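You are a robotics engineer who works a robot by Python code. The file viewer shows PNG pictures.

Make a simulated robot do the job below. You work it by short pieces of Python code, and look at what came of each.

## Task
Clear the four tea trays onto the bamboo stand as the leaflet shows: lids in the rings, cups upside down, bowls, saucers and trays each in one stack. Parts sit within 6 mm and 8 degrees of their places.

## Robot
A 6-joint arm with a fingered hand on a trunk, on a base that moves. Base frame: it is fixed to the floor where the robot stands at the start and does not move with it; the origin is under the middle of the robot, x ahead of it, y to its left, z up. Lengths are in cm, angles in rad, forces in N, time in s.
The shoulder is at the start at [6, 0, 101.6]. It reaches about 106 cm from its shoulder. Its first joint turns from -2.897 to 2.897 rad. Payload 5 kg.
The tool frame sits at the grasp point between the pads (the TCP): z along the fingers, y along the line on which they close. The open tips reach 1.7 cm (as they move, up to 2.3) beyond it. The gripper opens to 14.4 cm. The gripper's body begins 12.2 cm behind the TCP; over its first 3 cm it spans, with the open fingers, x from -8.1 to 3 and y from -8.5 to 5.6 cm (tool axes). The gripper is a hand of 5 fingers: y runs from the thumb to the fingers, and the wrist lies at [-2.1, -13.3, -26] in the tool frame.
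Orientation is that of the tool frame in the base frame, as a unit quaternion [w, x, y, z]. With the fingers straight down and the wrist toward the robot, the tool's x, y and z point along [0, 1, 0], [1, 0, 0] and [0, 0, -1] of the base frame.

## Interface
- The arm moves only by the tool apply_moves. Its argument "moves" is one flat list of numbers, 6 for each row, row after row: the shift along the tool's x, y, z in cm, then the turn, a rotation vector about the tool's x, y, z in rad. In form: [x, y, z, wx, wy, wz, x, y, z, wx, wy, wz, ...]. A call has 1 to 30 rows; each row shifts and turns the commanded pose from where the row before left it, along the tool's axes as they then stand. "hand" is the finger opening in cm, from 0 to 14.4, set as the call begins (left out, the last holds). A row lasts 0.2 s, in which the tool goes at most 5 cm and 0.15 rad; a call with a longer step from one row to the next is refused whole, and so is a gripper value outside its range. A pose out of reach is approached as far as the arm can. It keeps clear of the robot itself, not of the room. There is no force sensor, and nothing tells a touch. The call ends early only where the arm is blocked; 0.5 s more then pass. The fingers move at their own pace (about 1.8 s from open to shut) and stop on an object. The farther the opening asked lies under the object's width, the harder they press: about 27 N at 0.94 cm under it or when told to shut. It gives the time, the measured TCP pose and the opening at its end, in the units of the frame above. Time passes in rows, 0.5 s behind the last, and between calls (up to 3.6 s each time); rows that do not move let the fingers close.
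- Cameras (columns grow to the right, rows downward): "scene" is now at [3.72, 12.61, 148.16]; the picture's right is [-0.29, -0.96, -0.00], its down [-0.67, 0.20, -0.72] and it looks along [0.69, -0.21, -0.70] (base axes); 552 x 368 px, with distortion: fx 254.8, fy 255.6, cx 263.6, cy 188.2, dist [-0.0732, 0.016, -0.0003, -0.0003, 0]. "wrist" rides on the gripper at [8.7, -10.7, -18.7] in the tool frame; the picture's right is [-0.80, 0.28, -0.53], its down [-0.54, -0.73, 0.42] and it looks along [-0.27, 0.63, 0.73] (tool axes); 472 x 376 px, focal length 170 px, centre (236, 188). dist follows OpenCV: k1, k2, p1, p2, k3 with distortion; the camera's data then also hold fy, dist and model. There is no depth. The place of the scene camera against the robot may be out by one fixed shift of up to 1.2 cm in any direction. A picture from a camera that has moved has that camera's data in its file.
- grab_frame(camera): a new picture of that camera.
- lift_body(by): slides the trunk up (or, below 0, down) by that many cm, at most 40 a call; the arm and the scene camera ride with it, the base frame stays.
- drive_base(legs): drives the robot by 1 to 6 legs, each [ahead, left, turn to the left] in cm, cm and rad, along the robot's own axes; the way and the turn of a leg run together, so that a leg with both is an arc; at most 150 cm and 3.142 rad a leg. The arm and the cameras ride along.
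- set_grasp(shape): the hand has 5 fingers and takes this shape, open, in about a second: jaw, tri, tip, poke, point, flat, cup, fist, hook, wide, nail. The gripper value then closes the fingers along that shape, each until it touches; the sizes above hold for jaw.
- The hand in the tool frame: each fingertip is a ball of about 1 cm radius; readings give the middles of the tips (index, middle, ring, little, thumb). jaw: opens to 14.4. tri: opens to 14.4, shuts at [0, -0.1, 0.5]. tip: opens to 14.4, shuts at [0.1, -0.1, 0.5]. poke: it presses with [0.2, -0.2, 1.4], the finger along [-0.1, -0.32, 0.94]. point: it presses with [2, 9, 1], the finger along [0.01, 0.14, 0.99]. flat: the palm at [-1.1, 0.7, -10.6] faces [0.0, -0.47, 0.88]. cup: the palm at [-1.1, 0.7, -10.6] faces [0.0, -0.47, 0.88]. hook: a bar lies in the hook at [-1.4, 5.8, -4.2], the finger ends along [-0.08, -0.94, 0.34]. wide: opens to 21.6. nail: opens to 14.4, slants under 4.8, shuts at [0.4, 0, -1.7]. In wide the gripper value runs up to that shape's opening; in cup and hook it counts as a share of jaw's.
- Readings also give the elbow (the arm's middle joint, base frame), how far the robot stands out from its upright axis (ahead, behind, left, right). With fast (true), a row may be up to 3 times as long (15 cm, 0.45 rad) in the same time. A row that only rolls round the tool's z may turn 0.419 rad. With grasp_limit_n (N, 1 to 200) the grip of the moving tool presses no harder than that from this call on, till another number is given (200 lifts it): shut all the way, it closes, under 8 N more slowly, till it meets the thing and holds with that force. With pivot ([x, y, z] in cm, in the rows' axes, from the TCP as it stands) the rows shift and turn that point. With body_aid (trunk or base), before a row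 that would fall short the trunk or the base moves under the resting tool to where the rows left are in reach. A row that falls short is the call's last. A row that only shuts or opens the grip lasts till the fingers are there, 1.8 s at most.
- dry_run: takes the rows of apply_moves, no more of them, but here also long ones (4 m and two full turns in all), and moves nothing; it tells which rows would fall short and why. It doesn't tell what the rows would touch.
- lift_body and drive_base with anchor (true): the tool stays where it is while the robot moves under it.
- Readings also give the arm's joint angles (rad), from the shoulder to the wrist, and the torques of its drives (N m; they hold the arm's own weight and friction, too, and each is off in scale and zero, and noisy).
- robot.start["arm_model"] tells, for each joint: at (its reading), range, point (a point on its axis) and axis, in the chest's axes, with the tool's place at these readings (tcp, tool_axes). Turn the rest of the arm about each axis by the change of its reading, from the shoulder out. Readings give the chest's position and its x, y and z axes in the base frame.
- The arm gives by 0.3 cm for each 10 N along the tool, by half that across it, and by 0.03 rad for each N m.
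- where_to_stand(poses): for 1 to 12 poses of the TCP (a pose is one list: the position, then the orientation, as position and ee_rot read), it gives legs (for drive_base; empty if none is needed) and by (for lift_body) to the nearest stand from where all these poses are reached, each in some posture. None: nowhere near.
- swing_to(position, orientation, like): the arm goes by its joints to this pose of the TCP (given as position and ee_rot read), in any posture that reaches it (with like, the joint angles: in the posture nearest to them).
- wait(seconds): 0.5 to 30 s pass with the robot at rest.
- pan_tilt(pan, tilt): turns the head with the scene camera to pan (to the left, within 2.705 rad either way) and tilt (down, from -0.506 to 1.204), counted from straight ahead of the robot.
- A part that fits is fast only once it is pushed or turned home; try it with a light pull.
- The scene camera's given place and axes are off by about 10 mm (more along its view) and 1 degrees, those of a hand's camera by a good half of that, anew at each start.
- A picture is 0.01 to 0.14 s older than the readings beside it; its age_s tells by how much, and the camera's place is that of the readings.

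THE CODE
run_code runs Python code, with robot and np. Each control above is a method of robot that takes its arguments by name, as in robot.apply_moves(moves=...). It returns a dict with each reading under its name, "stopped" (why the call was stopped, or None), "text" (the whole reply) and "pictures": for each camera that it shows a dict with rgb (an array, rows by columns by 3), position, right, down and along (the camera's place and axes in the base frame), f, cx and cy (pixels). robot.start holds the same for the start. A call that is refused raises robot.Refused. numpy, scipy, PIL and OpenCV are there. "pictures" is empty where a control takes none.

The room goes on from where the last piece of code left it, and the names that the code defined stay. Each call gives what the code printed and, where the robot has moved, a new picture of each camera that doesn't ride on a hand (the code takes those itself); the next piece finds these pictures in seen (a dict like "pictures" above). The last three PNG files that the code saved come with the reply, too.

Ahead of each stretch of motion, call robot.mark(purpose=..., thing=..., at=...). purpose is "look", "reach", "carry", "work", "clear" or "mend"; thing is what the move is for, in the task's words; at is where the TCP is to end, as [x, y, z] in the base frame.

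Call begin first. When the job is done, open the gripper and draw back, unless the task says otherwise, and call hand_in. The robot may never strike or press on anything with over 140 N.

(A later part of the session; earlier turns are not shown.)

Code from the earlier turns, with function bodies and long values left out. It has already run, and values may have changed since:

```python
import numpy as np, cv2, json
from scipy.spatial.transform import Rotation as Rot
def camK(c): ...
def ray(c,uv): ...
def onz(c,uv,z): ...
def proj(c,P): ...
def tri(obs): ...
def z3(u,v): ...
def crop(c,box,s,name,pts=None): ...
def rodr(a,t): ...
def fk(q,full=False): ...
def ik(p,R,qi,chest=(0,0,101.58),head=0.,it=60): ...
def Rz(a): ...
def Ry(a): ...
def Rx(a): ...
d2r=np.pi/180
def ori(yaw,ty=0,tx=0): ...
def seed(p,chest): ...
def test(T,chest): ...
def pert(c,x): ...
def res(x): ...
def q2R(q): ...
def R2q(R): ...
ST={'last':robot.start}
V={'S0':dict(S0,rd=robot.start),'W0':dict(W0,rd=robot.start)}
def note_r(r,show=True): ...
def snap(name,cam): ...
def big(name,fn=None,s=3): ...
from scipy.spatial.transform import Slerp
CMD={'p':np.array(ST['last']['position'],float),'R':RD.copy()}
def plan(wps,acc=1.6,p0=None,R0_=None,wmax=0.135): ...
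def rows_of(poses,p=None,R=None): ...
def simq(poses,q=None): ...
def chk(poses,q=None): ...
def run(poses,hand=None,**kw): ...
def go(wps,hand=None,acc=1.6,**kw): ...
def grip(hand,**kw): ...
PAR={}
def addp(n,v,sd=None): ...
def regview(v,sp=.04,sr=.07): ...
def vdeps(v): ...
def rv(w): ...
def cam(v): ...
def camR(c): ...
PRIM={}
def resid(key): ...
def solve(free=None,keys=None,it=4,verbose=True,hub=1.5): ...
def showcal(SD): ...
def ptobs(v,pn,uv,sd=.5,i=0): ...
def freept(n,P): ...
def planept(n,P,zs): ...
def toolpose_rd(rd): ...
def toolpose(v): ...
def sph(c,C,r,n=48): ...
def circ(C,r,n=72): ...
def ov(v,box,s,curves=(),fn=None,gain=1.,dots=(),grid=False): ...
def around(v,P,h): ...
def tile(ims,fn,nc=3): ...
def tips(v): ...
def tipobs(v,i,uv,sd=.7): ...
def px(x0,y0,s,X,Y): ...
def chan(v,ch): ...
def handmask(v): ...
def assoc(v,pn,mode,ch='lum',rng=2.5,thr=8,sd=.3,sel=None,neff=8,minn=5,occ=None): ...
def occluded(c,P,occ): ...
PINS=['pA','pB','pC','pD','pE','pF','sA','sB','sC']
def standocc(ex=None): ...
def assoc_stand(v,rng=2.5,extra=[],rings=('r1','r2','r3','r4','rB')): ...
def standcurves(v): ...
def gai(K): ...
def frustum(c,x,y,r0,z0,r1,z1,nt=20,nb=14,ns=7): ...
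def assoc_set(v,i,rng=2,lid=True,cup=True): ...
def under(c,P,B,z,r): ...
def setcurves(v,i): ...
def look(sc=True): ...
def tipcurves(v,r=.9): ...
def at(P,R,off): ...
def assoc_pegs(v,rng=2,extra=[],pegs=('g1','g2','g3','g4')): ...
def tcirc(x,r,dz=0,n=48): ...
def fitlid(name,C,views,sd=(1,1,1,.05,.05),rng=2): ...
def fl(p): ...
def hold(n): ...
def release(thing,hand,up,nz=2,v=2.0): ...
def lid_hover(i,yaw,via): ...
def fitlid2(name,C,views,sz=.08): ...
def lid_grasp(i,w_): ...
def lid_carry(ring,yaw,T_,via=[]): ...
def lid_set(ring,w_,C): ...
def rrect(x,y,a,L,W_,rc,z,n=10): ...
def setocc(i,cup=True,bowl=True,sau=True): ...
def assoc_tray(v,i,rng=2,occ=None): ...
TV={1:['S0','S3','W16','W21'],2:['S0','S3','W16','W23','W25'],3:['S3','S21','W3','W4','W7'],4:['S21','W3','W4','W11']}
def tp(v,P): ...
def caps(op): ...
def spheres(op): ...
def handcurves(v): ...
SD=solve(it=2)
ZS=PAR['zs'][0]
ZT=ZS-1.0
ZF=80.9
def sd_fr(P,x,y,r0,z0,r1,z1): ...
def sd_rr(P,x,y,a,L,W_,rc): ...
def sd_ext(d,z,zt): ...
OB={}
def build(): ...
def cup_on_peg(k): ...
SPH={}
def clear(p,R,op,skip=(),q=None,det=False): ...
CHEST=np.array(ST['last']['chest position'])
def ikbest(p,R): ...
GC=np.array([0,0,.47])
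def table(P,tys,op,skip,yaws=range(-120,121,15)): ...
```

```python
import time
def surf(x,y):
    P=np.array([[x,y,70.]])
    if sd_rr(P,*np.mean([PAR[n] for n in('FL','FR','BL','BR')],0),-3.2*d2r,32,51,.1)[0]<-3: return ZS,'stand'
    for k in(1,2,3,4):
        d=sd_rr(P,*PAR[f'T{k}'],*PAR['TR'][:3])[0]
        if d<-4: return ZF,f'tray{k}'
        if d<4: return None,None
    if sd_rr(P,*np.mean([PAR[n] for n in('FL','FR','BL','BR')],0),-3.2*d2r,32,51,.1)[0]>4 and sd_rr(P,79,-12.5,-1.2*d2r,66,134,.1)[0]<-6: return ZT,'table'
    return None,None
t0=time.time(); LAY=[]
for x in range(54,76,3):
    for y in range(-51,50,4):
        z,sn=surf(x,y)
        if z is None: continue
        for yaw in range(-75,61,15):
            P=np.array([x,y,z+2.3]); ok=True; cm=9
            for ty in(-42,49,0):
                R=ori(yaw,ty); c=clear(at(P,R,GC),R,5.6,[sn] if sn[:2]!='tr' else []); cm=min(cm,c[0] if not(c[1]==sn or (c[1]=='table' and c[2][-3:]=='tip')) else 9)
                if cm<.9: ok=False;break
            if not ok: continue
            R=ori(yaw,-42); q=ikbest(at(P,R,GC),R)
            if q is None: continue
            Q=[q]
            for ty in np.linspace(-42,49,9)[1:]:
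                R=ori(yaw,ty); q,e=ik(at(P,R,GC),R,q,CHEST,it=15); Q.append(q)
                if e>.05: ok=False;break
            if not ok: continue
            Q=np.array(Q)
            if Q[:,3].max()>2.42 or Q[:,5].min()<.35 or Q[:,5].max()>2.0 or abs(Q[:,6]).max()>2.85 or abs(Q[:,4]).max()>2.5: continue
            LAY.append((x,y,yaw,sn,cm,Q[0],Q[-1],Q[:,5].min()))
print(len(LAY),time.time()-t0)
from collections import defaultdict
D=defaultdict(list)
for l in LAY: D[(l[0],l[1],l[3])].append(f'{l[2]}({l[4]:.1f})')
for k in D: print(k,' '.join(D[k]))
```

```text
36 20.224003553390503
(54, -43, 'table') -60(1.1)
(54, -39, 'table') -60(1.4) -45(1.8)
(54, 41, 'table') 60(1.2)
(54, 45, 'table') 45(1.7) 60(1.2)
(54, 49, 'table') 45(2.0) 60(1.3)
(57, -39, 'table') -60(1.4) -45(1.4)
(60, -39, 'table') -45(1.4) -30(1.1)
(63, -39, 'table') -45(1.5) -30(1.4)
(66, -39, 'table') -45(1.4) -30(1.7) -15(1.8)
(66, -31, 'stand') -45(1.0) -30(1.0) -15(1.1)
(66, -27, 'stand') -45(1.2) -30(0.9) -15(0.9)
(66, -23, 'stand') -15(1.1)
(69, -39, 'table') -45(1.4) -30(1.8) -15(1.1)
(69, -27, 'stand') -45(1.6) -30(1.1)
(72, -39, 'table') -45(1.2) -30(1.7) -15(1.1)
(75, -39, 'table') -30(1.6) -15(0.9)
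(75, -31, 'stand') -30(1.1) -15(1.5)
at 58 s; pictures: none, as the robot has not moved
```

```python
def pivinfo(x,y,yaw):
    z,sn=surf(x,y); z=ZS if z is None else z; P=np.array([x,y,z+2.3]); R=ori(yaw,-42); q=ikbest(at(P,R,GC),R)
    if q is None: return None
    Q=[];cm=(9,)
    for ty in np.linspace(-42,49,9):
        R=ori(yaw,ty); q,e=ik(at(P,R,GC),R,q,CHEST,it=20); Q.append(q)
        if e>.05: return None
        cm=min(cm,clear(at(P,R,GC),R,5.6,['stand','table']))
    Q=np.array(Q); return f'J4max {Q[:,3].max():.2f} J6min {Q[:,5].min():.2f} {Q[0][4:]} -> {Q[-1][4:]} {cm}'
for cz in(91.6,80):
    CHEST=np.array([12.5,-5.03,cz]); print('chest',cz)
    for x,y in((58,1),(61,1),(61,4),(58,-20),(55,-22)):
        for yaw in(-30,-15,0,15,30): print('  ',x,y,yaw,pivinfo(x,y,yaw))
CHEST=np.array([12.5,-5.03,80])
for k in(1,2,3,4):
    print('pick',k); table([*PAR[f'C{k}'],83.3],(40,),6.0,[f'cup{k}'])
for k in(1,2,3,4):
    print('place',k); table([*PAR[f'g{k}'],ZS+2.6],(-49,),5.2,[f'g{k}'])
test({'bowl1':((86,42.4,86),ori(38)),'sau1':((86,42.4,82),ori(0)),'bowl3':((89.6,-38,86),ori(-25)),'tray1':((80,42.8,82),ori(88)),'tray3':((90.3,-32.6,82),ori(-7)),'tray4':((63.6,-59,82),ori(-101)),'trayS':((58.5,1.3,83),ori(-3))},CHEST)
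CHEST=np.array(ST['last']['chest position'])
```

```text
chest 91.6
   58 1 -30 None
   58 1 -15 None
   58 1 0 J4max 2.53 J6min 0.53 [-1.47  1.29  0.74] -> [ 1.01  1.19 -1.5 ] (-0.74, 'pE', 'palm')
   58 1 15 J4max 2.51 J6min 0.52 [-1.5   1.05  0.7 ] -> [ 0.78  1.39 -1.61] (-0.03, 'pD', 'little')
   58 1 30 None
   61 1 -30 None
   61 1 -15 None
   61 1 0 J4max 2.45 J6min 0.49 [-1.48  1.25  0.73] -> [ 1.05  1.15 -1.48] (-0.55, 'pD', 'ring')
   61 1 15 J4max 2.44 J6min 0.49 [-1.51  0.99  0.7 ] -> [ 0.81  1.36 -1.58] (-0.45, 'pD', 'little')
   61 1 30 None
   61 4 -30 None
   61 4 -15 None
   61 4 0 J4max 2.48 J6min 0.49 [-1.47  1.3   0.73] -> [ 1.13  1.08 -1.45] (-0.63, 'pD', 'palm')
   61 4 15 J4max 2.40 J6min 0.50 [-1.51  1.05  0.71] -> [ 0.88  1.3  -1.54] (-1.19, 'pD', 'palm')
   61 4 30 J4max 2.53 J6min 0.43 [-1.53  0.76  0.67] -> [ 0.65  1.51 -1.64] (0.32, 'pD', 'palm')
   58 -20 -30 J4max 2.48 J6min 0.50 [-1.47  1.27  0.73] -> [ 1.06  1.14 -1.48] (0.43, 'rB', 'middletip')
   58 -20 -15 J4max 2.45 J6min 0.50 [-1.51  1.02  0.71] -> [ 0.82  1.35 -1.58] (0.23, 'rB', 'little')
   58 -20 0 None
   58 -20 15 None
   58 -20 30 None
   55 -22 -30 J4max 2.49 J6min 0.52 [-1.48  1.23  0.73] -> [ 0.96  1.23 -1.53] (-0.12, 'rB', 'middletip')
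   55 -22 -15 J4max 2.53 J6min 0.51 [-1.5   0.97  0.68] -> [ 0.74  1.43 -1.63] (-0.06, 'rB', 'middletip')
   55 -22 0 None
   55 -22 15 None
   55 -22 30 None
chest 80
   58 1 -30 None
   58 1 -15 J4max 2.53 J6min 0.81 [-1.47  1.73  0.41] -> [ 0.89  1.05 -0.87] (-1.34, 'pE', 'palm')
   58 1 0 J4max 2.38 J6min 0.90 [-1.43  1.49  0.36] -> [ 0.78  1.33 -1.16] (-0.74, 'pE', 'palm')
   58 1 15 J4max 2.32 J6min 0.89 [-1.35  1.23  0.27] -> [ 0.62  1.56 -1.37] (-0.03, 'pD', 'little')
   58 1 30 J4max 2.43 J6min 0.82 [-1.17  0.93  0.06] -> [ 0.44  1.78 -1.55] (-1.08, 'pD', 'palm')
   61 1 -30 None
   61 1 -15 J4max 2.47 J6min 0.76 [-1.46  1.68  0.4 ] -> [ 0.94  0.98 -0.87] (-0.91, 'pE', 'palm')
   61 1 0 J4max 2.31 J6min 0.86 [-1.42  1.43  0.36] -> [ 0.81  1.28 -1.14] (-0.55, 'pD', 'ring')
   61 1 15 J4max 2.26 J6min 0.86 [-1.33  1.16  0.27] -> [ 0.65  1.53 -1.34] (-0.45, 'pD', 'little')
   61 1 30 J4max 2.37 J6min 0.76 [-1.15  0.85  0.07] -> [ 0.46  1.76 -1.52] (-0.96, 'g3', 'little')
   61 4 -30 None
   61 4 -15 J4max 2.50 J6min 0.71 [-1.47  1.74  0.4 ] -> [ 0.97  0.88 -0.77] (1.23, 'pC', 'index')
   61 4 0 J4max 2.35 J6min 0.84 [-1.43  1.49  0.38] -> [ 0.86  1.2  -1.07] (-0.63, 'pD', 'palm')
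   61 4 15 J4max 2.22 J6min 0.86 [-1.36  1.23  0.3 ] -> [ 0.7   1.45 -1.28] (-1.19, 'pD', 'palm')
   61 4 30 J4max 2.34 J6min 0.79 [-1.22  0.93  0.14] -> [ 0.52  1.69 -1.46] (0.32, 'pD', 'palm')
   58 -20 -30 J4max 2.34 J6min 0.87 [-1.42  1.46  0.37] -> [ 0.82  1.27 -1.13] (0.43, 'rB', 'middletip')
   58 -20 -15 J4max 2.27 J6min 0.87 [-1.35  1.19  0.28] -> [ 0.65  1.52 -1.33] (0.23, 'rB', 'little')
   58 -20 0 J4max 2.38 J6min 0.79 [-1.18  0.89  0.09] -> [ 0.47  1.75 -1.51] (0.23, 'rB', 'little')
   58 -20 15 J4max 2.45 J6min 0.58 [-0.74  0.58 -0.4 ] -> [ 0.27  1.98 -1.69] (0.23, 'rB', 'little')
   58 -20 30 J4max 2.48 J6min 0.52 [ 0.18  0.52 -1.5 ] -> [ 0.05  2.23 -1.91] (-0.1, 'sC', 'little')
   55 -22 -30 J4max 2.33 J6min 0.90 [-1.41  1.43  0.35] -> [ 0.74  1.38 -1.21] (-0.12, 'rB', 'middletip')
   55 -22 -15 J4max 2.34 J6min 0.89 [-1.32  1.16  0.23] -> [ 0.58  1.61 -1.41] (-0.06, 'rB', 'middletip')
   55 -22 0 J4max 2.44 J6min 0.77 [-1.1   0.85 -0.02] -> [ 0.4   1.83 -1.59] (0.34, 'rB', 'middletip')
   55 -22 15 J4max 2.50 J6min 0.56 [-0.53  0.56 -0.65] -> [ 0.2   2.05 -1.77] (0.24, 'rB', 'little')
   55 -22 30 J4max 2.51 J6min 0.63 [ 0.35  0.63 -1.79] -> [-0.03  2.29 -1.99] (0.23, 'rB', 'little')
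pick 1
  ty 40 -75:0.6[-1.5,1.8,2.1] -60:0.6[-1.4,1.4,2.2] -45:0.6[-1.3,1.1,2.1]
pick 2
  ty 40 -120:0.6[-1.8,2.7,2.1] -105:0.6[-1.6,2.3,2.3] -90:0.6[-1.5,2.0,2.4] -75:0.6[-1.4,1.7,2.4] -60:0.6[-1.4,1.4,2.4] -45:0.6[-1.3,1.1,2.3]
pick 3
  ty 40 -120:0.6[-1.4,1.5,2.2] -105:0.6[-1.3,1.2,2.2] -90:0.6[-1.2,0.8,2.1]
pick 4
  ty 40 -120:0.6[-1.1,0.6,2.1] -105:0.6[-0.6,0.3,1.5] -90:0.6[0.5,0.4,0.1] -75:0.6[0.8,0.7,-0.5] -60:0.6[0.7,1.0,-0.8] -45:0.6[0.6,1.3,-1.0] -30:0.6[0.4,1.6,-1.2] -15:0.6[0.2,2.0,-1.4]
place 1
  ty -49 30:0.3[-1.4,1.0,0.3] 45:0.8[-1.3,0.7,0.2] 60:0.8[-0.8,0.3,-0.3] 75:0.8[0.8,0.3,-2.1] 90:0.8[1.0,0.7,-2.8]
place 2
  ty -49 -60:0.7[-2.1,2.8,-0.2] 15:0.4[-1.5,1.1,0.3] 30:0.8[-1.4,0.8,0.2] 60:0.3[0.3,0.2,-1.6] 75:0.8[0.9,0.6,-2.6]
place 3
  ty -49 -60:0.8[-1.8,2.4,0.1] 75:0.8[0.9,0.9,-2.9]
place 4
  ty -49 -75:0.8[-1.9,2.6,-0.0] -60:0.7[-1.7,2.2,0.2] 15:0.4[-1.3,0.7,0.2] 30:0.8[-0.8,0.3,-0.4]
bowl1    [-0.57  0.91  0.    0.42 -0.33  1.38 -0.49] 0.0 elbow [44.06 11.45 98.52]
sau1     [-0.7   0.92  0.    0.5  -0.84  1.45  0.33] 0.0 elbow [41.95 14.6  98.24]
bowl3    [ 0.47  0.64  0.    0.88 -0.29  1.14 -0.35] 0.0 elbow [ 40.21 -15.94 106.01]
tray1    [-0.5   1.27  0.    0.03 -0.11  1.98 -1.54] 0.36 elbow [49.19 11.71 86.72]
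tray3    [ 0.45  0.61  0.    1.02 -0.03  1.06 -0.7 ] 0.0 elbow [ 39.7  -15.21 106.72]
tray4    [ 0.73  0.48  0.    1.23 -0.99  1.36  0.83] 0.0 elbow [ 33.29 -18.14 109.6 ]
trayS    [-0.18 -0.52  0.    2.27 -0.44  0.89  0.1 ] 0.0 elbow [  4.71  -7.53 112.73]
at 58 s; pictures: none, as the robot has not moved
```

```python
def pivclear(x,y,yaw,skip,thr=.9):
    z,sn=surf(x,y)
    if z is None: return None
    P=np.array([x,y,z+2.3]); cm=(9,)
    for ty in(49,-42,25,0,-20):
        R=ori(yaw,ty); cs=clear(at(P,R,GC),R,5.6,list(skip)+['table','stand'],det=True)
        for c in cs:
            if c[1]==sn and c[2][-3:]=='tip': continue
            cm=min(cm,c);break
        if sn!='stand':
            S,N=SPH[5.6]; d=(OB['stand'](S[:,:3]@R.T+at(P,R,GC))-S[:,3]).min(); cm=min(cm,(round(d,2),'stand',''))
        if cm[0]<thr: return None
    return P,sn,cm
def pivik(P,yaw):
    R=ori(yaw,-42); q=ikbest(at(P,R,GC),R)
    if q is None: return None
    Q=[]
    for ty in np.linspace(-42,49,9):
        R=ori(yaw,ty); q,e=ik(at(P,R,GC),R,q,CHEST,it=20); Q.append(q)
        if e>.05: return None
    Q=np.array(Q)
    if Q[:,3].max()>2.5 or Q[:,5].min()<.35 or Q[:,5].max()>2.0 or abs(Q[:,6]).max()>2.85 or abs(Q[:,4]).max()>2.5: return None
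    return Q
t0=time.time(); CAND=[]
for x,y in [(x,y) for x in(55,57,59,61,63) for y in(-2,0,2,4,6,8,10)]+[(x,y) for x in(60,62,64) for y in(24,26,28)]+[(x,y) for x in(70,72,74) for y in(41,43,45)]+[(x,y) for x in(55,58,61) for y in(38,41,44)]:
    for yaw in range(-40,71,10):
        c=pivclear(x,y,yaw,['cup2','cup1'],.7)
        if c: CAND.append((yaw,)+c)
print(len(CAND),time.time()-t0)
for cz in(91.6,84):
    CHEST=np.array([12.5,-5.03,cz]); print('chest',cz)
    for yaw,P,sn,cm in CAND:
        Q=pivik(P,yaw)
        if Q is not None: print('  ',P[:2],yaw,sn,cm,f'J4 {Q[:,3].max():.2f} J6min {Q[:,5].min():.2f}',Q[0][4:],Q[-1][4:])
CHEST=np.array(ST['last']['chest position'])
```

```text
58 7.042106628417969
chest 91.6
   [57.  4.] 10 stand (0.78, 'pE', 'palm') J4 2.50 J6min 0.54 [-1.48  1.21  0.73] [ 0.92  1.27 -1.55]
   [57.  6.] 20 stand (1.25, 'pB', 'index') J4 2.49 J6min 0.53 [-1.5   1.09  0.7 ] [ 0.82  1.36 -1.59]
   [59.  6.] 10 stand (0.73, 'pD', 'palm') J4 2.45 J6min 0.51 [-1.48  1.21  0.73] [ 0.99  1.21 -1.51]
   [72. 45.] 30 tray1 (0.74, 'bowl2', 'palm') J4 1.61 J6min 0.56 [-1.39  1.3   0.34] [ 1.18  0.84 -1.03]
   [55. 41.] 50 table (1.27, 'bowl2', 'palm') J4 1.98 J6min 0.47 [-1.49  1.02  0.65] [ 1.05  1.11 -1.34]
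   [55. 44.] 40 table (1.67, 'tray1', 'little') J4 2.03 J6min 0.43 [-1.45  1.24  0.59] [ 1.29  0.89 -1.28]
   [55. 44.] 50 table (1.0, 'tray1', 'little') J4 1.91 J6min 0.48 [-1.47  1.05  0.62] [ 1.08  1.07 -1.3 ]
chest 84
   [55.  4.] 10 stand (1.06, 'pE', 'palm') J4 2.43 J6min 0.82 [-1.42  1.39  0.46] [ 0.75  1.4  -1.35]
   [55.  4.] 20 stand (0.92, 'pE', 'palm') J4 2.44 J6min 0.81 [-1.39  1.22  0.39] [ 0.64  1.53 -1.47]
   [55.  6.] 10 stand (1.77, 'pB', 'index') J4 2.45 J6min 0.80 [-1.43  1.42  0.47] [ 0.8   1.34 -1.31]
   [55.  6.] 20 stand (1.83, 'pB', 'index') J4 2.40 J6min 0.81 [-1.4   1.26  0.41] [ 0.68  1.49 -1.43]
   [55.  6.] 30 stand (2.11, 'pE', 'palm') J4 2.49 J6min 0.78 [-1.34  1.08  0.32] [ 0.56  1.62 -1.54]
   [55.  8.] 30 stand (0.73, 'pB', 'index') J4 2.45 J6min 0.79 [-1.36  1.11  0.35] [ 0.61  1.57 -1.5 ]
   [57.  4.] 0 stand (1.01, 'pE', 'palm') J4 2.50 J6min 0.77 [-1.44  1.5   0.5 ] [ 0.89  1.21 -1.2 ]
   [57.  4.] 10 stand (0.78, 'pE', 'palm') J4 2.38 J6min 0.79 [-1.42  1.34  0.46] [ 0.78  1.37 -1.34]
   [57.  6.] 10 stand (1.11, 'pA', 'thumb') J4 2.41 J6min 0.78 [-1.43  1.37  0.48] [ 0.82  1.32 -1.3 ]
   [57.  6.] 20 stand (1.25, 'pB', 'index') J4 2.37 J6min 0.78 [-1.39  1.2   0.42] [ 0.7   1.46 -1.42]
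   [57.  6.] 30 stand (0.99, 'pD', 'palm') J4 2.45 J6min 0.74 [-1.33  1.01  0.32] [ 0.58  1.6  -1.53]
   [59.  4.] 0 stand (0.84, 'pE', 'palm') J4 2.45 J6min 0.74 [-1.44  1.46  0.5 ] [ 0.92  1.18 -1.19]
   [59.  6.] 10 stand (0.73, 'pD', 'palm') J4 2.36 J6min 0.75 [-1.42  1.33  0.47] [ 0.84  1.29 -1.29]
   [72. 45.] 30 tray1 (0.74, 'bowl2', 'palm') J4 1.55 J6min 0.73 [-1.36  1.4   0.16] [ 1.    0.89 -0.82]
   [55. 41.] 50 table (1.27, 'bowl2', 'palm') J4 1.88 J6min 0.68 [-1.39  1.1   0.42] [ 0.92  1.17 -1.16]
   [55. 44.] 30 table (2.13, 'tray2', 'littletip') J4 2.09 J6min 0.50 [-1.44  1.54  0.37] [ 1.28  0.7  -0.96]
   [55. 44.] 40 table (1.67, 'tray1', 'little') J4 1.97 J6min 0.63 [-1.41  1.34  0.39] [ 1.1   0.92 -1.04]
   [55. 44.] 50 table (1.0, 'tray1', 'little') J4 1.83 J6min 0.69 [-1.38  1.13  0.4 ] [ 0.94  1.12 -1.12]
   [58. 44.] 20 table (1.57, 'tray2', 'little') J4 2.12 J6min 0.37 [-1.47  1.72  0.31] [ 1.44  0.5  -0.9 ]
at 58 s; pictures: none, as the robot has not moved
```

```python
def hyb(p,w,qi,chest):
    q=np.array(qi,float); q[4:]=w; p=np.array(p)-chest
    for i in range(30):
        pp,RR,ps,as_=fk(q,True); e=p-pp
        if np.linalg.norm(e)<1e-3: break
        J=np.cross(as_[:3],pp-ps[:3]).T; dq=J.T@np.linalg.solve(J@J.T+1e-2*np.eye(3),e); dq*=min(1,.3/abs(dq).max()); q[[0,1,3]]+=dq
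    return q,RR,np.linalg.norm(e)
def timeparam(X,RR,vm,acc=1.6,wmax=.135,extra=None):
    RR=Rot.from_matrix(np.array(RR)); X=np.array(X)
    ds=np.linalg.norm(np.diff(X,axis=0),axis=1); dr=(RR[:-1].inv()*RR[1:]).magnitude()
    dl=np.maximum(np.maximum(ds,dr*4.5/wmax),1e-7)
    if extra is not None: dl=np.maximum(dl,extra)
    v=np.r_[0.3,np.minimum(vm[:-1],vm[1:]),0.15]
    for i in range(1,len(v)): v[i]=min(v[i],np.sqrt(v[i-1]**2+2*acc*dl[i-1]))
    for i in range(len(v)-2,-1,-1): v[i]=min(v[i],np.sqrt(v[i+1]**2+2*acc*dl[i]))
    t=np.r_[0,np.cumsum(dl/((v[:-1]+v[1:])/2))]
    N=max(1,int(np.ceil(t[-1]))); ts=np.minimum(np.arange(1,N+1)*t[-1]/N,t[-1]); sl=Slerp(t,RR)
    return [(np.array([np.interp(x,t,X[:,k]) for k in range(3)]),sl([x])[0].as_matrix()) for x in ts]
def transfer(pB,RB,qB,out,inn,lift=6,pA=None,RA=None,qA=None,vin=2.,vout=2.5,via=None,chest=None,ramp=(0,1)):
    """leave along out, arc over with the wrist joints turning evenly, come in along -inn"""
    chest=CHEST if chest is None else chest
    pA=CMD['p'] if pA is None else pA; RA=CMD['R'] if RA is None else RA; qA=np.array(ST['last']['joint angles']) if qA is None else qA
    out=np.array(out,float); inn=np.array(inn,float); A=pA+out; B=pB+inn
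    qa,e1=ik(A,RA,qA,chest); qb,e2=ik(B,RB,qB,chest); assert e1<.05 and e2<.05,(e1,e2)
    un=lambda v:v/np.linalg.norm(v) if np.linalg.norm(v)>1e-6 else np.array([0,0,1.])
    la,lb=lift if np.ndim(lift) else (lift,lift)
    C=[A,A+un(out)*la]+([] if via is None else [np.array(v,float) for v in via])+[B+un(inn)*lb,B]
    from math import comb
    n=len(C)-1; bz=lambda t:sum(comb(n,i)*t**i*(1-t)**(n-i)*C[i] for i in range(n+1))
    X=[];RR=[];vm=[];Q=[]
    if np.linalg.norm(out)>1e-6:
        for t in np.linspace(0,1,12)[:-1]: X.append(pA+out*t);RR.append(RA);vm.append(vout);Q.append(qa)
    q=qa
    for t in np.linspace(0,1,120):
        u=np.clip((t-ramp[0])/(ramp[1]-ramp[0]),0,1); s=.35*u+.65*(3*u*u-2*u**3)
        q,R,e=hyb(bz(t),qa[4:]+(qb[4:]-qa[4:])*s,q,chest); X.append(bz(t));RR.append(R);vm.append(4.5);Q.append(q)
    if np.linalg.norm(inn)>1e-6:
        for t in np.linspace(0,1,12)[1:]: X.append(B-inn*t);RR.append(RB);vm.append(vin);Q.append(qb)
    RR[-1]=RB
    return timeparam(X,RR,np.array(vm[1:]),extra=np.abs(np.diff(np.array(Q),axis=0)).max(1)*4.5/.24)
def pathcheck(ps,op,skip=(),q=None,held=None,chest=None,p0=None,R0_=None,label='',tail=0):
    chest=CHEST if chest is None else chest
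    q=np.array(ST['last']['joint angles'] if q is None else q); Q=[q];E=0;worst=[];hw=(9,)
    pp,RR=(CMD['p'],CMD['R']) if p0 is None else (p0,R0_)
    for i,(p,R) in enumerate(ps):
        for t in(.5,1):
            pm=pp+(p-pp)*t; Rm=RR@rv(Rot.from_matrix(RR.T@R).as_rotvec()*t)
            q,e=ik(pm,Rm,q,chest); E=max(E,e)
            worst.append(clear(pm,Rm,op,skip,q if chest is CHEST else None)+(i,))
            if held is not None:
                P=held[:,:3]@Rm.T+pm
                for n,f in OB.items():
                    if n not in skip and 2<=i<len(ps)-2: hw=min(hw,(round(float((f(P)-held[:,3]).min()),2),n,i))
        Q.append(q); pp,RR=p,R
    Q=np.array(Q); seen_={}
    for w_ in sorted(worst): seen_.setdefault(w_[1],w_)
    print(label,'rows',len(ps),'ik',round(E,2),'dq',np.abs(np.diff(Q,axis=0)).max(0)[[0,1,3,4,5,6]],'J4max',round(Q[:,3].max(),2),'J6',round(Q[:,5].min(),2),round(Q[:,5].max(),2),'J7',round(Q[:,6].min(),2),round(Q[:,6].max(),2),'\n    clear',list(seen_.values())[:4],'held',hw if held is not None else '')
    return Q[-1]
CHEST=np.array([12.5,-5.03,84.1])
cup_on_peg(1);cup_on_peg(2)
for k,occ in((3,[]),(4,[3])):
    for j in occ: cup_on_peg(j)
    s=[]
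    for yaw in range(-75,46,5):
        R=ori(yaw,-49); p=at([*PAR[f'g{k}'],ZS+2.6],R,GC); q=ikbest(p,R); c=clear(p,R,5.0,[f'g{k}','stand'],q)
        if c[0]>0: s.append(f'{yaw}:{c[0]:.1f}/{c[1]}/{c[2]}'+('' if q is None else f'[{q[4]:.1f},{q[5]:.1f},{q[6]:.1f}]'))
    print(k,' | '.join(s))
build()
for k in(1,2):
    s=[]
    for yaw in range(0,71,5):
        R=ori(yaw,-49); p=at([*PAR[f'g{k}'],ZS+2.6],R,GC); q=ikbest(p,R); c=clear(p,R,5.0,[f'g{k}','stand'],q)
        if c[0]>0: s.append(f'{yaw}:{c[0]:.1f}/{c[1]}/{c[2]}'+('' if q is None else f'[{q[4]:.1f},{q[5]:.1f},{q[6]:.1f}]'))
    print(k,' | '.join(s))
for k in(1,2,3,4):
    s=[]
    for yaw in range(-120,-9,10):
        R=ori(yaw,38); p=at([*PAR[f'C{k}'],83.3],R,GC); q=ikbest(p,R); c=[c for c in clear(p,R,6.2,[f'cup{k}'],q,det=True) if not(c[1] in('table',f'tray{k}') and c[2]=='middletip')][0]
        if c[0]>.3: s.append(f'{yaw}:{c[0]:.1f}/{c[1]}/{c[2]}'+('' if q is None else f'[{q[3]:.1f},{q[4]:.1f},{q[5]:.1f},{q[6]:.1f}]'))
    print('pick',k,' | '.join(s))
```

```text
3 -75:0.3/pcup2/thumb[-2.0,2.8,-0.0] | -70:0.2/pcup2/thumb[-1.8,2.6,0.1] | -65:0.2/pcup2/thumb[-1.8,2.5,0.1] | -60:0.2/pcup2/thumb[-1.7,2.3,0.2] | -55:0.3/pcup2/thumb[-1.7,2.2,0.3] | -50:0.3/lid3/index[-1.6,2.1,0.3] | -45:0.1/lid3/index[-1.6,2.0,0.3] | -25:0.1/lid3/index[-1.5,1.7,0.4] | -20:0.1/lid3/indextip[-1.5,1.6,0.4] | -15:0.1/lid3/indextip[-1.5,1.5,0.4] | -10:0.1/lid3/indextip[-1.5,1.4,0.4] | -5:0.2/lid3/indextip[-1.5,1.3,0.5] | 0:0.2/lid3/indextip[-1.5,1.2,0.5] | 5:0.3/lid3/indextip[-1.5,1.1,0.5]
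4 -75:0.3/pcup3/thumb[-1.8,2.5,0.1] | -70:0.2/pcup3/thumb[-1.7,2.3,0.2] | -65:0.2/pcup3/thumb[-1.7,2.2,0.2] | -60:0.2/pcup3/thumb[-1.6,2.1,0.3] | -55:0.3/pcup3/thumb[-1.6,2.0,0.3] | -50:0.2/pD/thumb[-1.6,1.9,0.3] | -20:0.1/lid4/indextip[-1.5,1.4,0.4] | -15:0.1/lid4/indextip[-1.5,1.3,0.4] | -10:0.1/lid4/indextip[-1.5,1.2,0.5] | -5:0.1/lid4/indextip[-1.5,1.1,0.4] | 0:0.2/lid4/indextip[-1.5,1.0,0.4] | 5:0.2/lid4/indextip[-1.5,0.9,0.4] | 10:0.3/lid4/indextip[-1.5,0.7,0.4] | 15:0.4/lid4/indextip[-1.5,0.6,0.4] | 20:0.4/pcup3/index[-1.4,0.5,0.3] | 25:0.1/pcup3/index[-1.3,0.4,0.3]
1 25:0.1/pC/thumbtip[-1.5,1.1,0.4] | 30:0.3/pC/thumbtip[-1.5,1.0,0.4] | 35:0.5/pC/thumbtip[-1.5,0.9,0.4] | 40:0.7/pC/thumbtip[-1.5,0.7,0.4] | 45:1.0/pC/thumbtip[-1.5,0.6,0.4] | 50:1.2/pC/thumbtip[-1.5,0.5,0.4] | 55:1.5/pC/thumbtip[-1.4,0.3,0.3] | 60:1.8/table/indextip[-1.3,0.2,0.2] | 65:1.8/table/indextip[-0.6,0.1,-0.5] | 70:1.8/table/indextip[0.9,0.1,-2.1]
2 0:0.2/lid2/indextip[-1.5,1.4,0.4] | 5:0.3/lid2/indextip[-1.5,1.3,0.4] | 10:0.3/lid2/indextip[-1.5,1.2,0.5] | 15:0.4/lid2/indextip[-1.5,1.1,0.4] | 20:0.5/lid2/indextip[-1.5,1.0,0.4] | 25:0.6/lid2/indextip[-1.5,0.9,0.4] | 30:0.8/lid2/indextip[-1.5,0.8,0.4] | 35:0.9/pC/index[-1.5,0.6,0.4] | 40:0.5/pC/index[-1.4,0.5,0.4] | 45:0.2/pC/index[-1.4,0.4,0.3] | 50:0.1/pC/index[-1.2,0.2,0.1] | 55:0.2/pC/index[-0.6,0.1,-0.5] | 60:0.4/pC/index[0.7,0.1,-1.9] | 65:0.7/pC/index[1.1,0.3,-2.4] | 70:1.0/pC/index[1.2,0.4,-2.7]
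pick 1 -120:2.5/sau1/thumbtip | -110:3.2/sau1/thumbtip | -100:3.6/sau1/indextip | -90:2.9/sau1/indextip[0.5,-1.7,2.3,1.8] | -80:2.3/sau1/indextip[0.9,-1.5,1.9,2.1] | -70:1.7/sau1/indextip[1.1,-1.4,1.6,2.2] | -60:1.2/sau1/indextip[1.3,-1.3,1.4,2.2] | -50:0.9/sau1/indextip[1.5,-1.3,1.2,2.2]
pick 2 -120:3.8/sau2/thumbtip[1.3,-1.6,2.5,2.3] | -110:4.5/sau2/thumbtip[1.5,-1.5,2.3,2.4] | -100:4.3/sau2/indextip[1.6,-1.4,2.1,2.4] | -90:3.6/sau2/indextip[1.7,-1.4,1.9,2.5] | -80:3.0/sau2/indextip[1.9,-1.4,1.7,2.5] | -70:2.4/sau2/indextip[2.0,-1.4,1.5,2.5] | -60:1.8/sau2/indextip[2.1,-1.4,1.3,2.4] | -50:1.4/sau2/indextip[2.2,-1.4,1.1,2.4] | -40:0.8/bowl2/index[2.3,-1.3,0.9,2.3]
pick 3 -120:2.0/bowl3/indextip[1.3,-1.4,1.5,2.2] | -110:1.4/bowl3/index[1.4,-1.3,1.2,2.2] | -100:0.9/bowl3/index[1.6,-1.3,1.0,2.2] | -90:0.7/bowl3/index[1.7,-1.2,0.8,2.1]
pick 4 -120:5.2/sau4/thumbtip[2.0,-1.2,0.6,2.2] | -110:5.9/sau4/thumbtip[2.0,-1.0,0.4,1.9] | -100:5.5/sau4/indextip[2.0,-0.3,0.2,1.2] | -90:4.8/sau4/indextip[2.0,0.6,0.3,0.1] | -80:4.1/sau4/indextip[1.9,0.8,0.5,-0.4] | -70:3.5/sau4/indextip[1.8,0.9,0.7,-0.7] | -60:2.9/sau4/indextip[1.7,0.8,0.9,-0.8] | -50:2.5/sau4/indextip[1.6,0.7,1.1,-1.0] | -40:2.0/bowl4/index[1.4,0.6,1.3,-1.1] | -30:1.4/bowl4/index[1.2,0.5,1.5,-1.2] | -20:0.9/bowl4/index[1.0,0.3,1.8,-1.4] | -10:0.5/bowl4/index[0.7,0.2,2.1,-1.5]
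at 58 s; pictures: none, as the robot has not moved
```

```python
def cup_pick_pose(k,yaw,ty=39):
    R=ori(yaw,ty); h=-R[:,2].copy(); h[2]=0; h/=np.linalg.norm(h)
    G=np.array([*PAR[f'C{k}'],ZF+2.25])+h*.35
    return at(G,R,GC),R
pP,RP=cup_pick_pose(2,-55)
inn=-RP[:,2]*3.5+[0,0,1.5]
ch_now=np.array(ST['last']['chest position'])
qh=ikbest(pP+inn,RP); print(qh)
ps=transfer(pP+inn+[0,0,7.5],RP,qh,[0,0,2],[0,0,0],lift=(5,1),chest=ch_now)
pathcheck(ps,6.4,chest=ch_now)
d=robot.dry_run(moves=rows_of(ps)); print(d['text'])
```

```text
[-1.05 -0.19  0.    2.18 -1.37  1.32  2.32]
 rows 14 ik 0.0 dq [0.11 0.03 0.04 0.12 0.07 0.24] J4max 2.18 J6 0.48 1.32 J7 -0.23 2.32 
    clear [(2.7, 'g1', 'thumbtip', 0), (4.84, 'pC', 'thumbtip', 2), (6.88, 'bowl2', 'indextip', 6), (8.48, 'cup2', 'middletip', 13)] held 
every row is in reach
fingertips at the last pose, as now bent (base frame): [[61.8, 24.2, 95.7], [60.2, 23.1, 94.0], [52.2, 22.2, 99.2], [50.6, 21.3, 98.8], [57.6, 28.4, 94.9]]
at 58 s; pictures: scene
```

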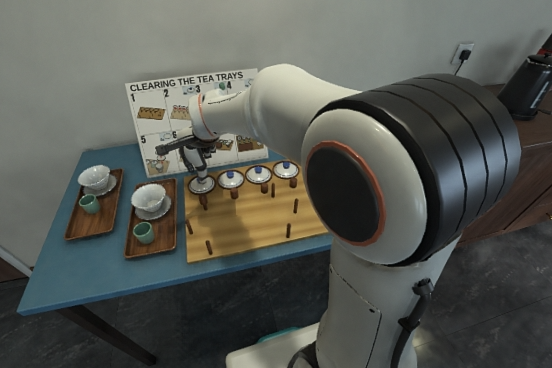

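```python
robot.mark(purpose='reach',thing='cup of the near left tray',at=fl(pP))
r=run(ps,hand=6.4)
z0=r['chest position'][2]
r=note_r(robot.lift_body(by=-7.5)); CHEST=np.array(r['chest position']); CMD['p']=CMD['p']+[0,0,-7.5]
w_,s_=look()
big(w_,'a.png'); 
ov(s_,around(s_,toolpose(w_)[0],70),8,handcurves(s_)[:15]+[PRIM['cu2'][1](cam(s_))],'b.png',gain=1.3);
```

```text
t 62.3 p [59.01, 25.82, 95.4] err [-0.07  0.1   0.16] rot err deg [-0.   -0.07 -0.07] open 6.29 J [-1.047, -0.194, 0.0, 2.178, -1.37, 1.323, 2.321] tau [-0.08, -12.84, 0.06, -15.84, -2.84, -0.41, -0.18] chest z 91.6
t 63.8 p [59.09, 25.93, 87.91] q [-0.1, 0.899, 0.283, 0.319] open 6.29 J [-1.047, -0.195, 0.0, 2.176, -1.37, 1.325, 2.32] chest [12.55, -5.03, 84.07] stopped None
view 26: tool [59.01 26.08 87.87] err [-0.07  0.36  0.13] rot [ 0.16 -0.07 -0.  ] tips [1.28, 4.15, 0.44] [-1.29, 4.19, 0.57] [0.0, -4.28, 0.35]
at 64 s; pictures: scene, a.png, b.png
```

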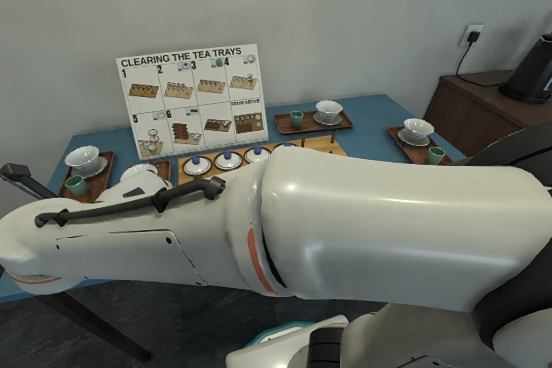

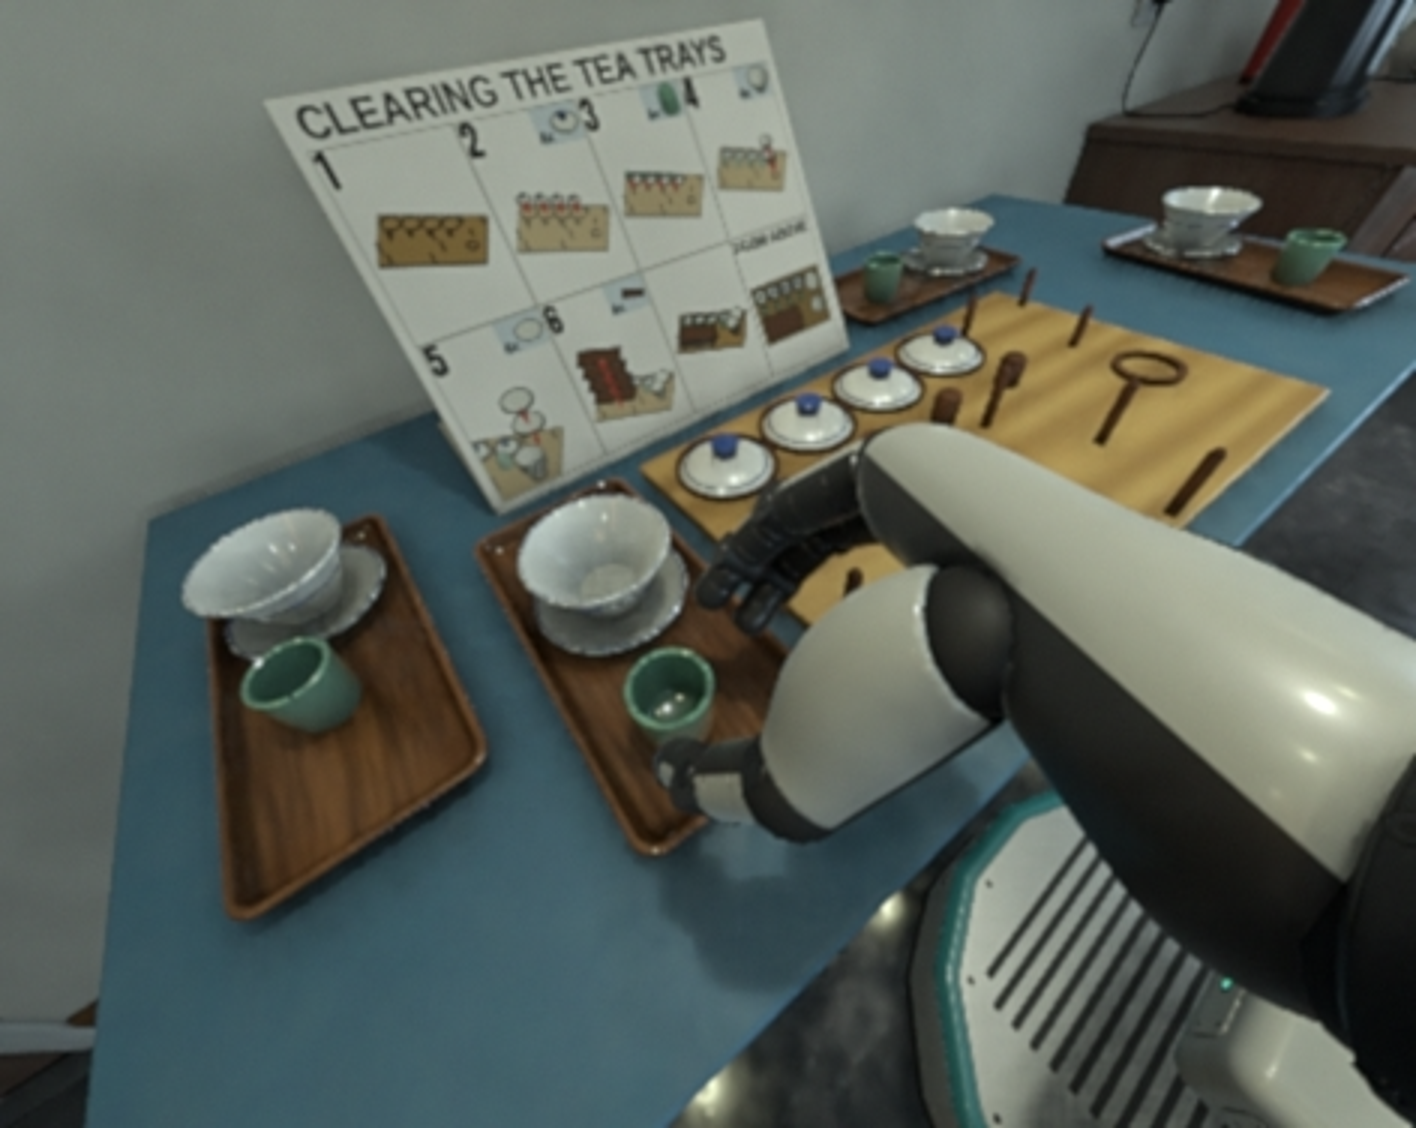

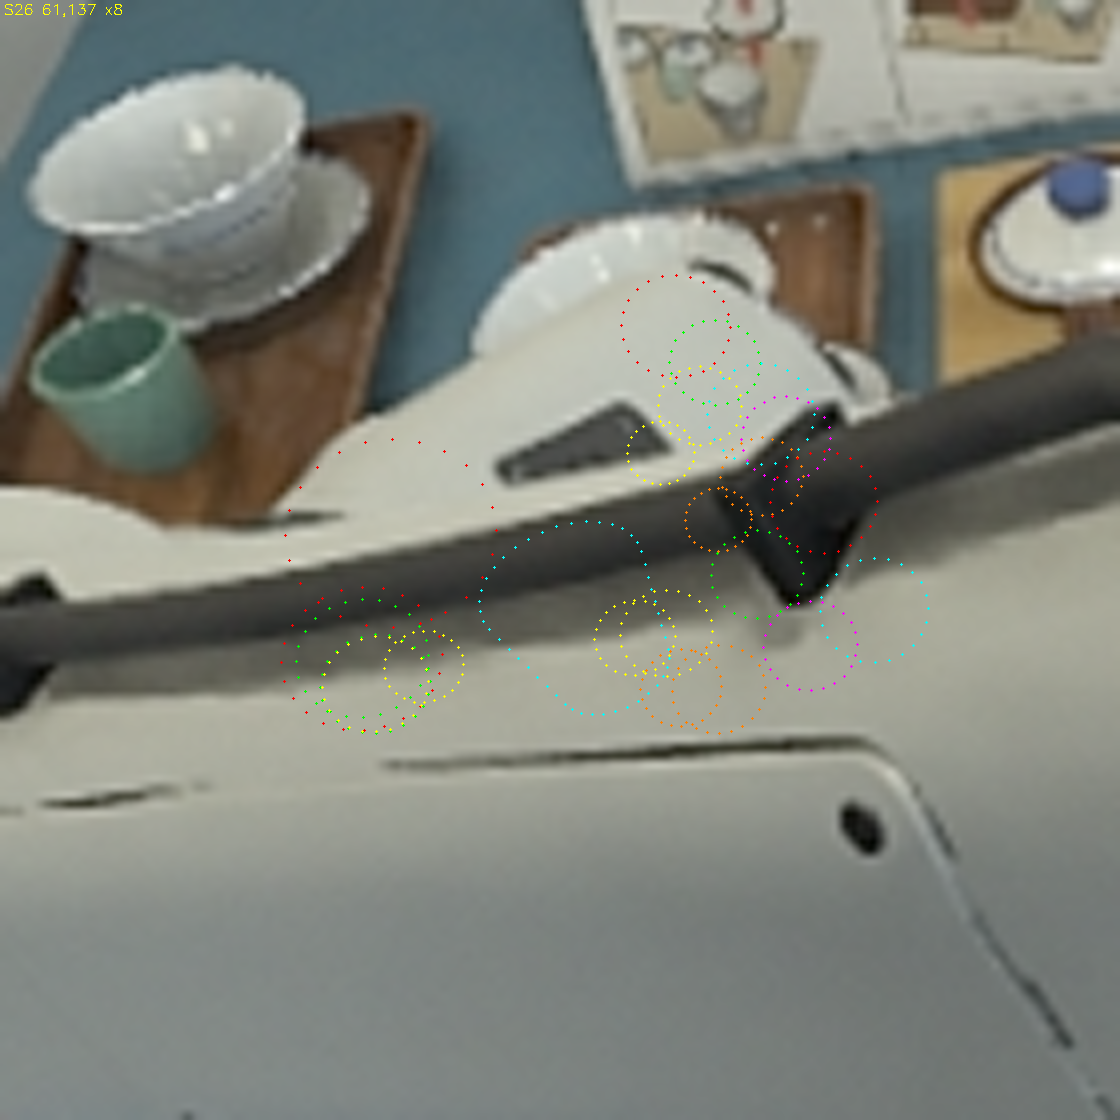

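```python
def lidocc(): return [(*PAR[n],4.6,ZS+.2,ZS+.8) for n in('r1','r2','r3','r4')]+[(*PAR[n],1.5,83,84.2) for n in('r1','r2','r3','r4')]
for it in range(2):
    assoc_stand('W26',2,lidocc(),rings=('rB',))
    for i in(1,2,3,4): assoc_set('W26',i,2,lid=False)
    for i in(1,2): assoc_tray('W26',i,2)
    SD=solve(it=2)
showcal(SD); ZS=PAR['zs'][0]
for n in ['zs','CU','BW','SA','TR','C2','C1','vW26']: print(n,PAR[n],SD[n])
print(toolpose('W26')[0]-CMD['p'])
ims=[ov('W26',around('W26',[*PAR[f'C{i}'],83],h),s,[PRIM[f'cu{i}'][1](cam('W26'))],gain=1.3) for i,h,s in((1,28,11),(2,28,11),(3,14,22),(4,17,18))]
tile(ims,'a.png',2)
ims=[ov('W26',around('W26',[*PAR[f'B{i}'],84],h),s,[PRIM[f'bw{i}'][1](0),PRIM[f'sa{i}'][1](0)],gain=1.2) for i,h,s in((1,39,8),(2,39,8),(3,20,15),(4,26,12))]
tile(ims,'b.png',2)
```

```text
rms/sd 0.8 n 9697
rms/sd 0.79 n 9696
cS [-0.29  1.14  0.41] [-0.86 -0.28  0.73] sd [0.1  0.13 0.21] [0.07 0.06 0.06]
cW [-0.34 -0.28 -0.85] [-0.69  0.24  0.09] sd [0.07 0.07 0.15] [0.05 0.05 0.05]
f [0.1] [0.08]
zs [81.43] [0.15]
CU [ 1.68 80.81  2.34 85.05] [0.02 0.15 0.01 0.15]
BW [ 4.76 86.47] [0.01 0.15]
SA [ 5.25 82.15] [0.01 0.15]
TR [27.56 13.35  1.6  81.65] [0.04 0.02 0.04 0.15]
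C2 [61.41 27.43] [0.09 0.06]
C1 [76.89 43.56] [0.1  0.07]
vW26 [ 0.02 -0.06  0.02 -0.    0.    0.  ] [0.07 0.07 0.04 0.   0.   0.  ]
[-0.06  0.29  0.15]
at 64 s; pictures: a.png, b.png
```

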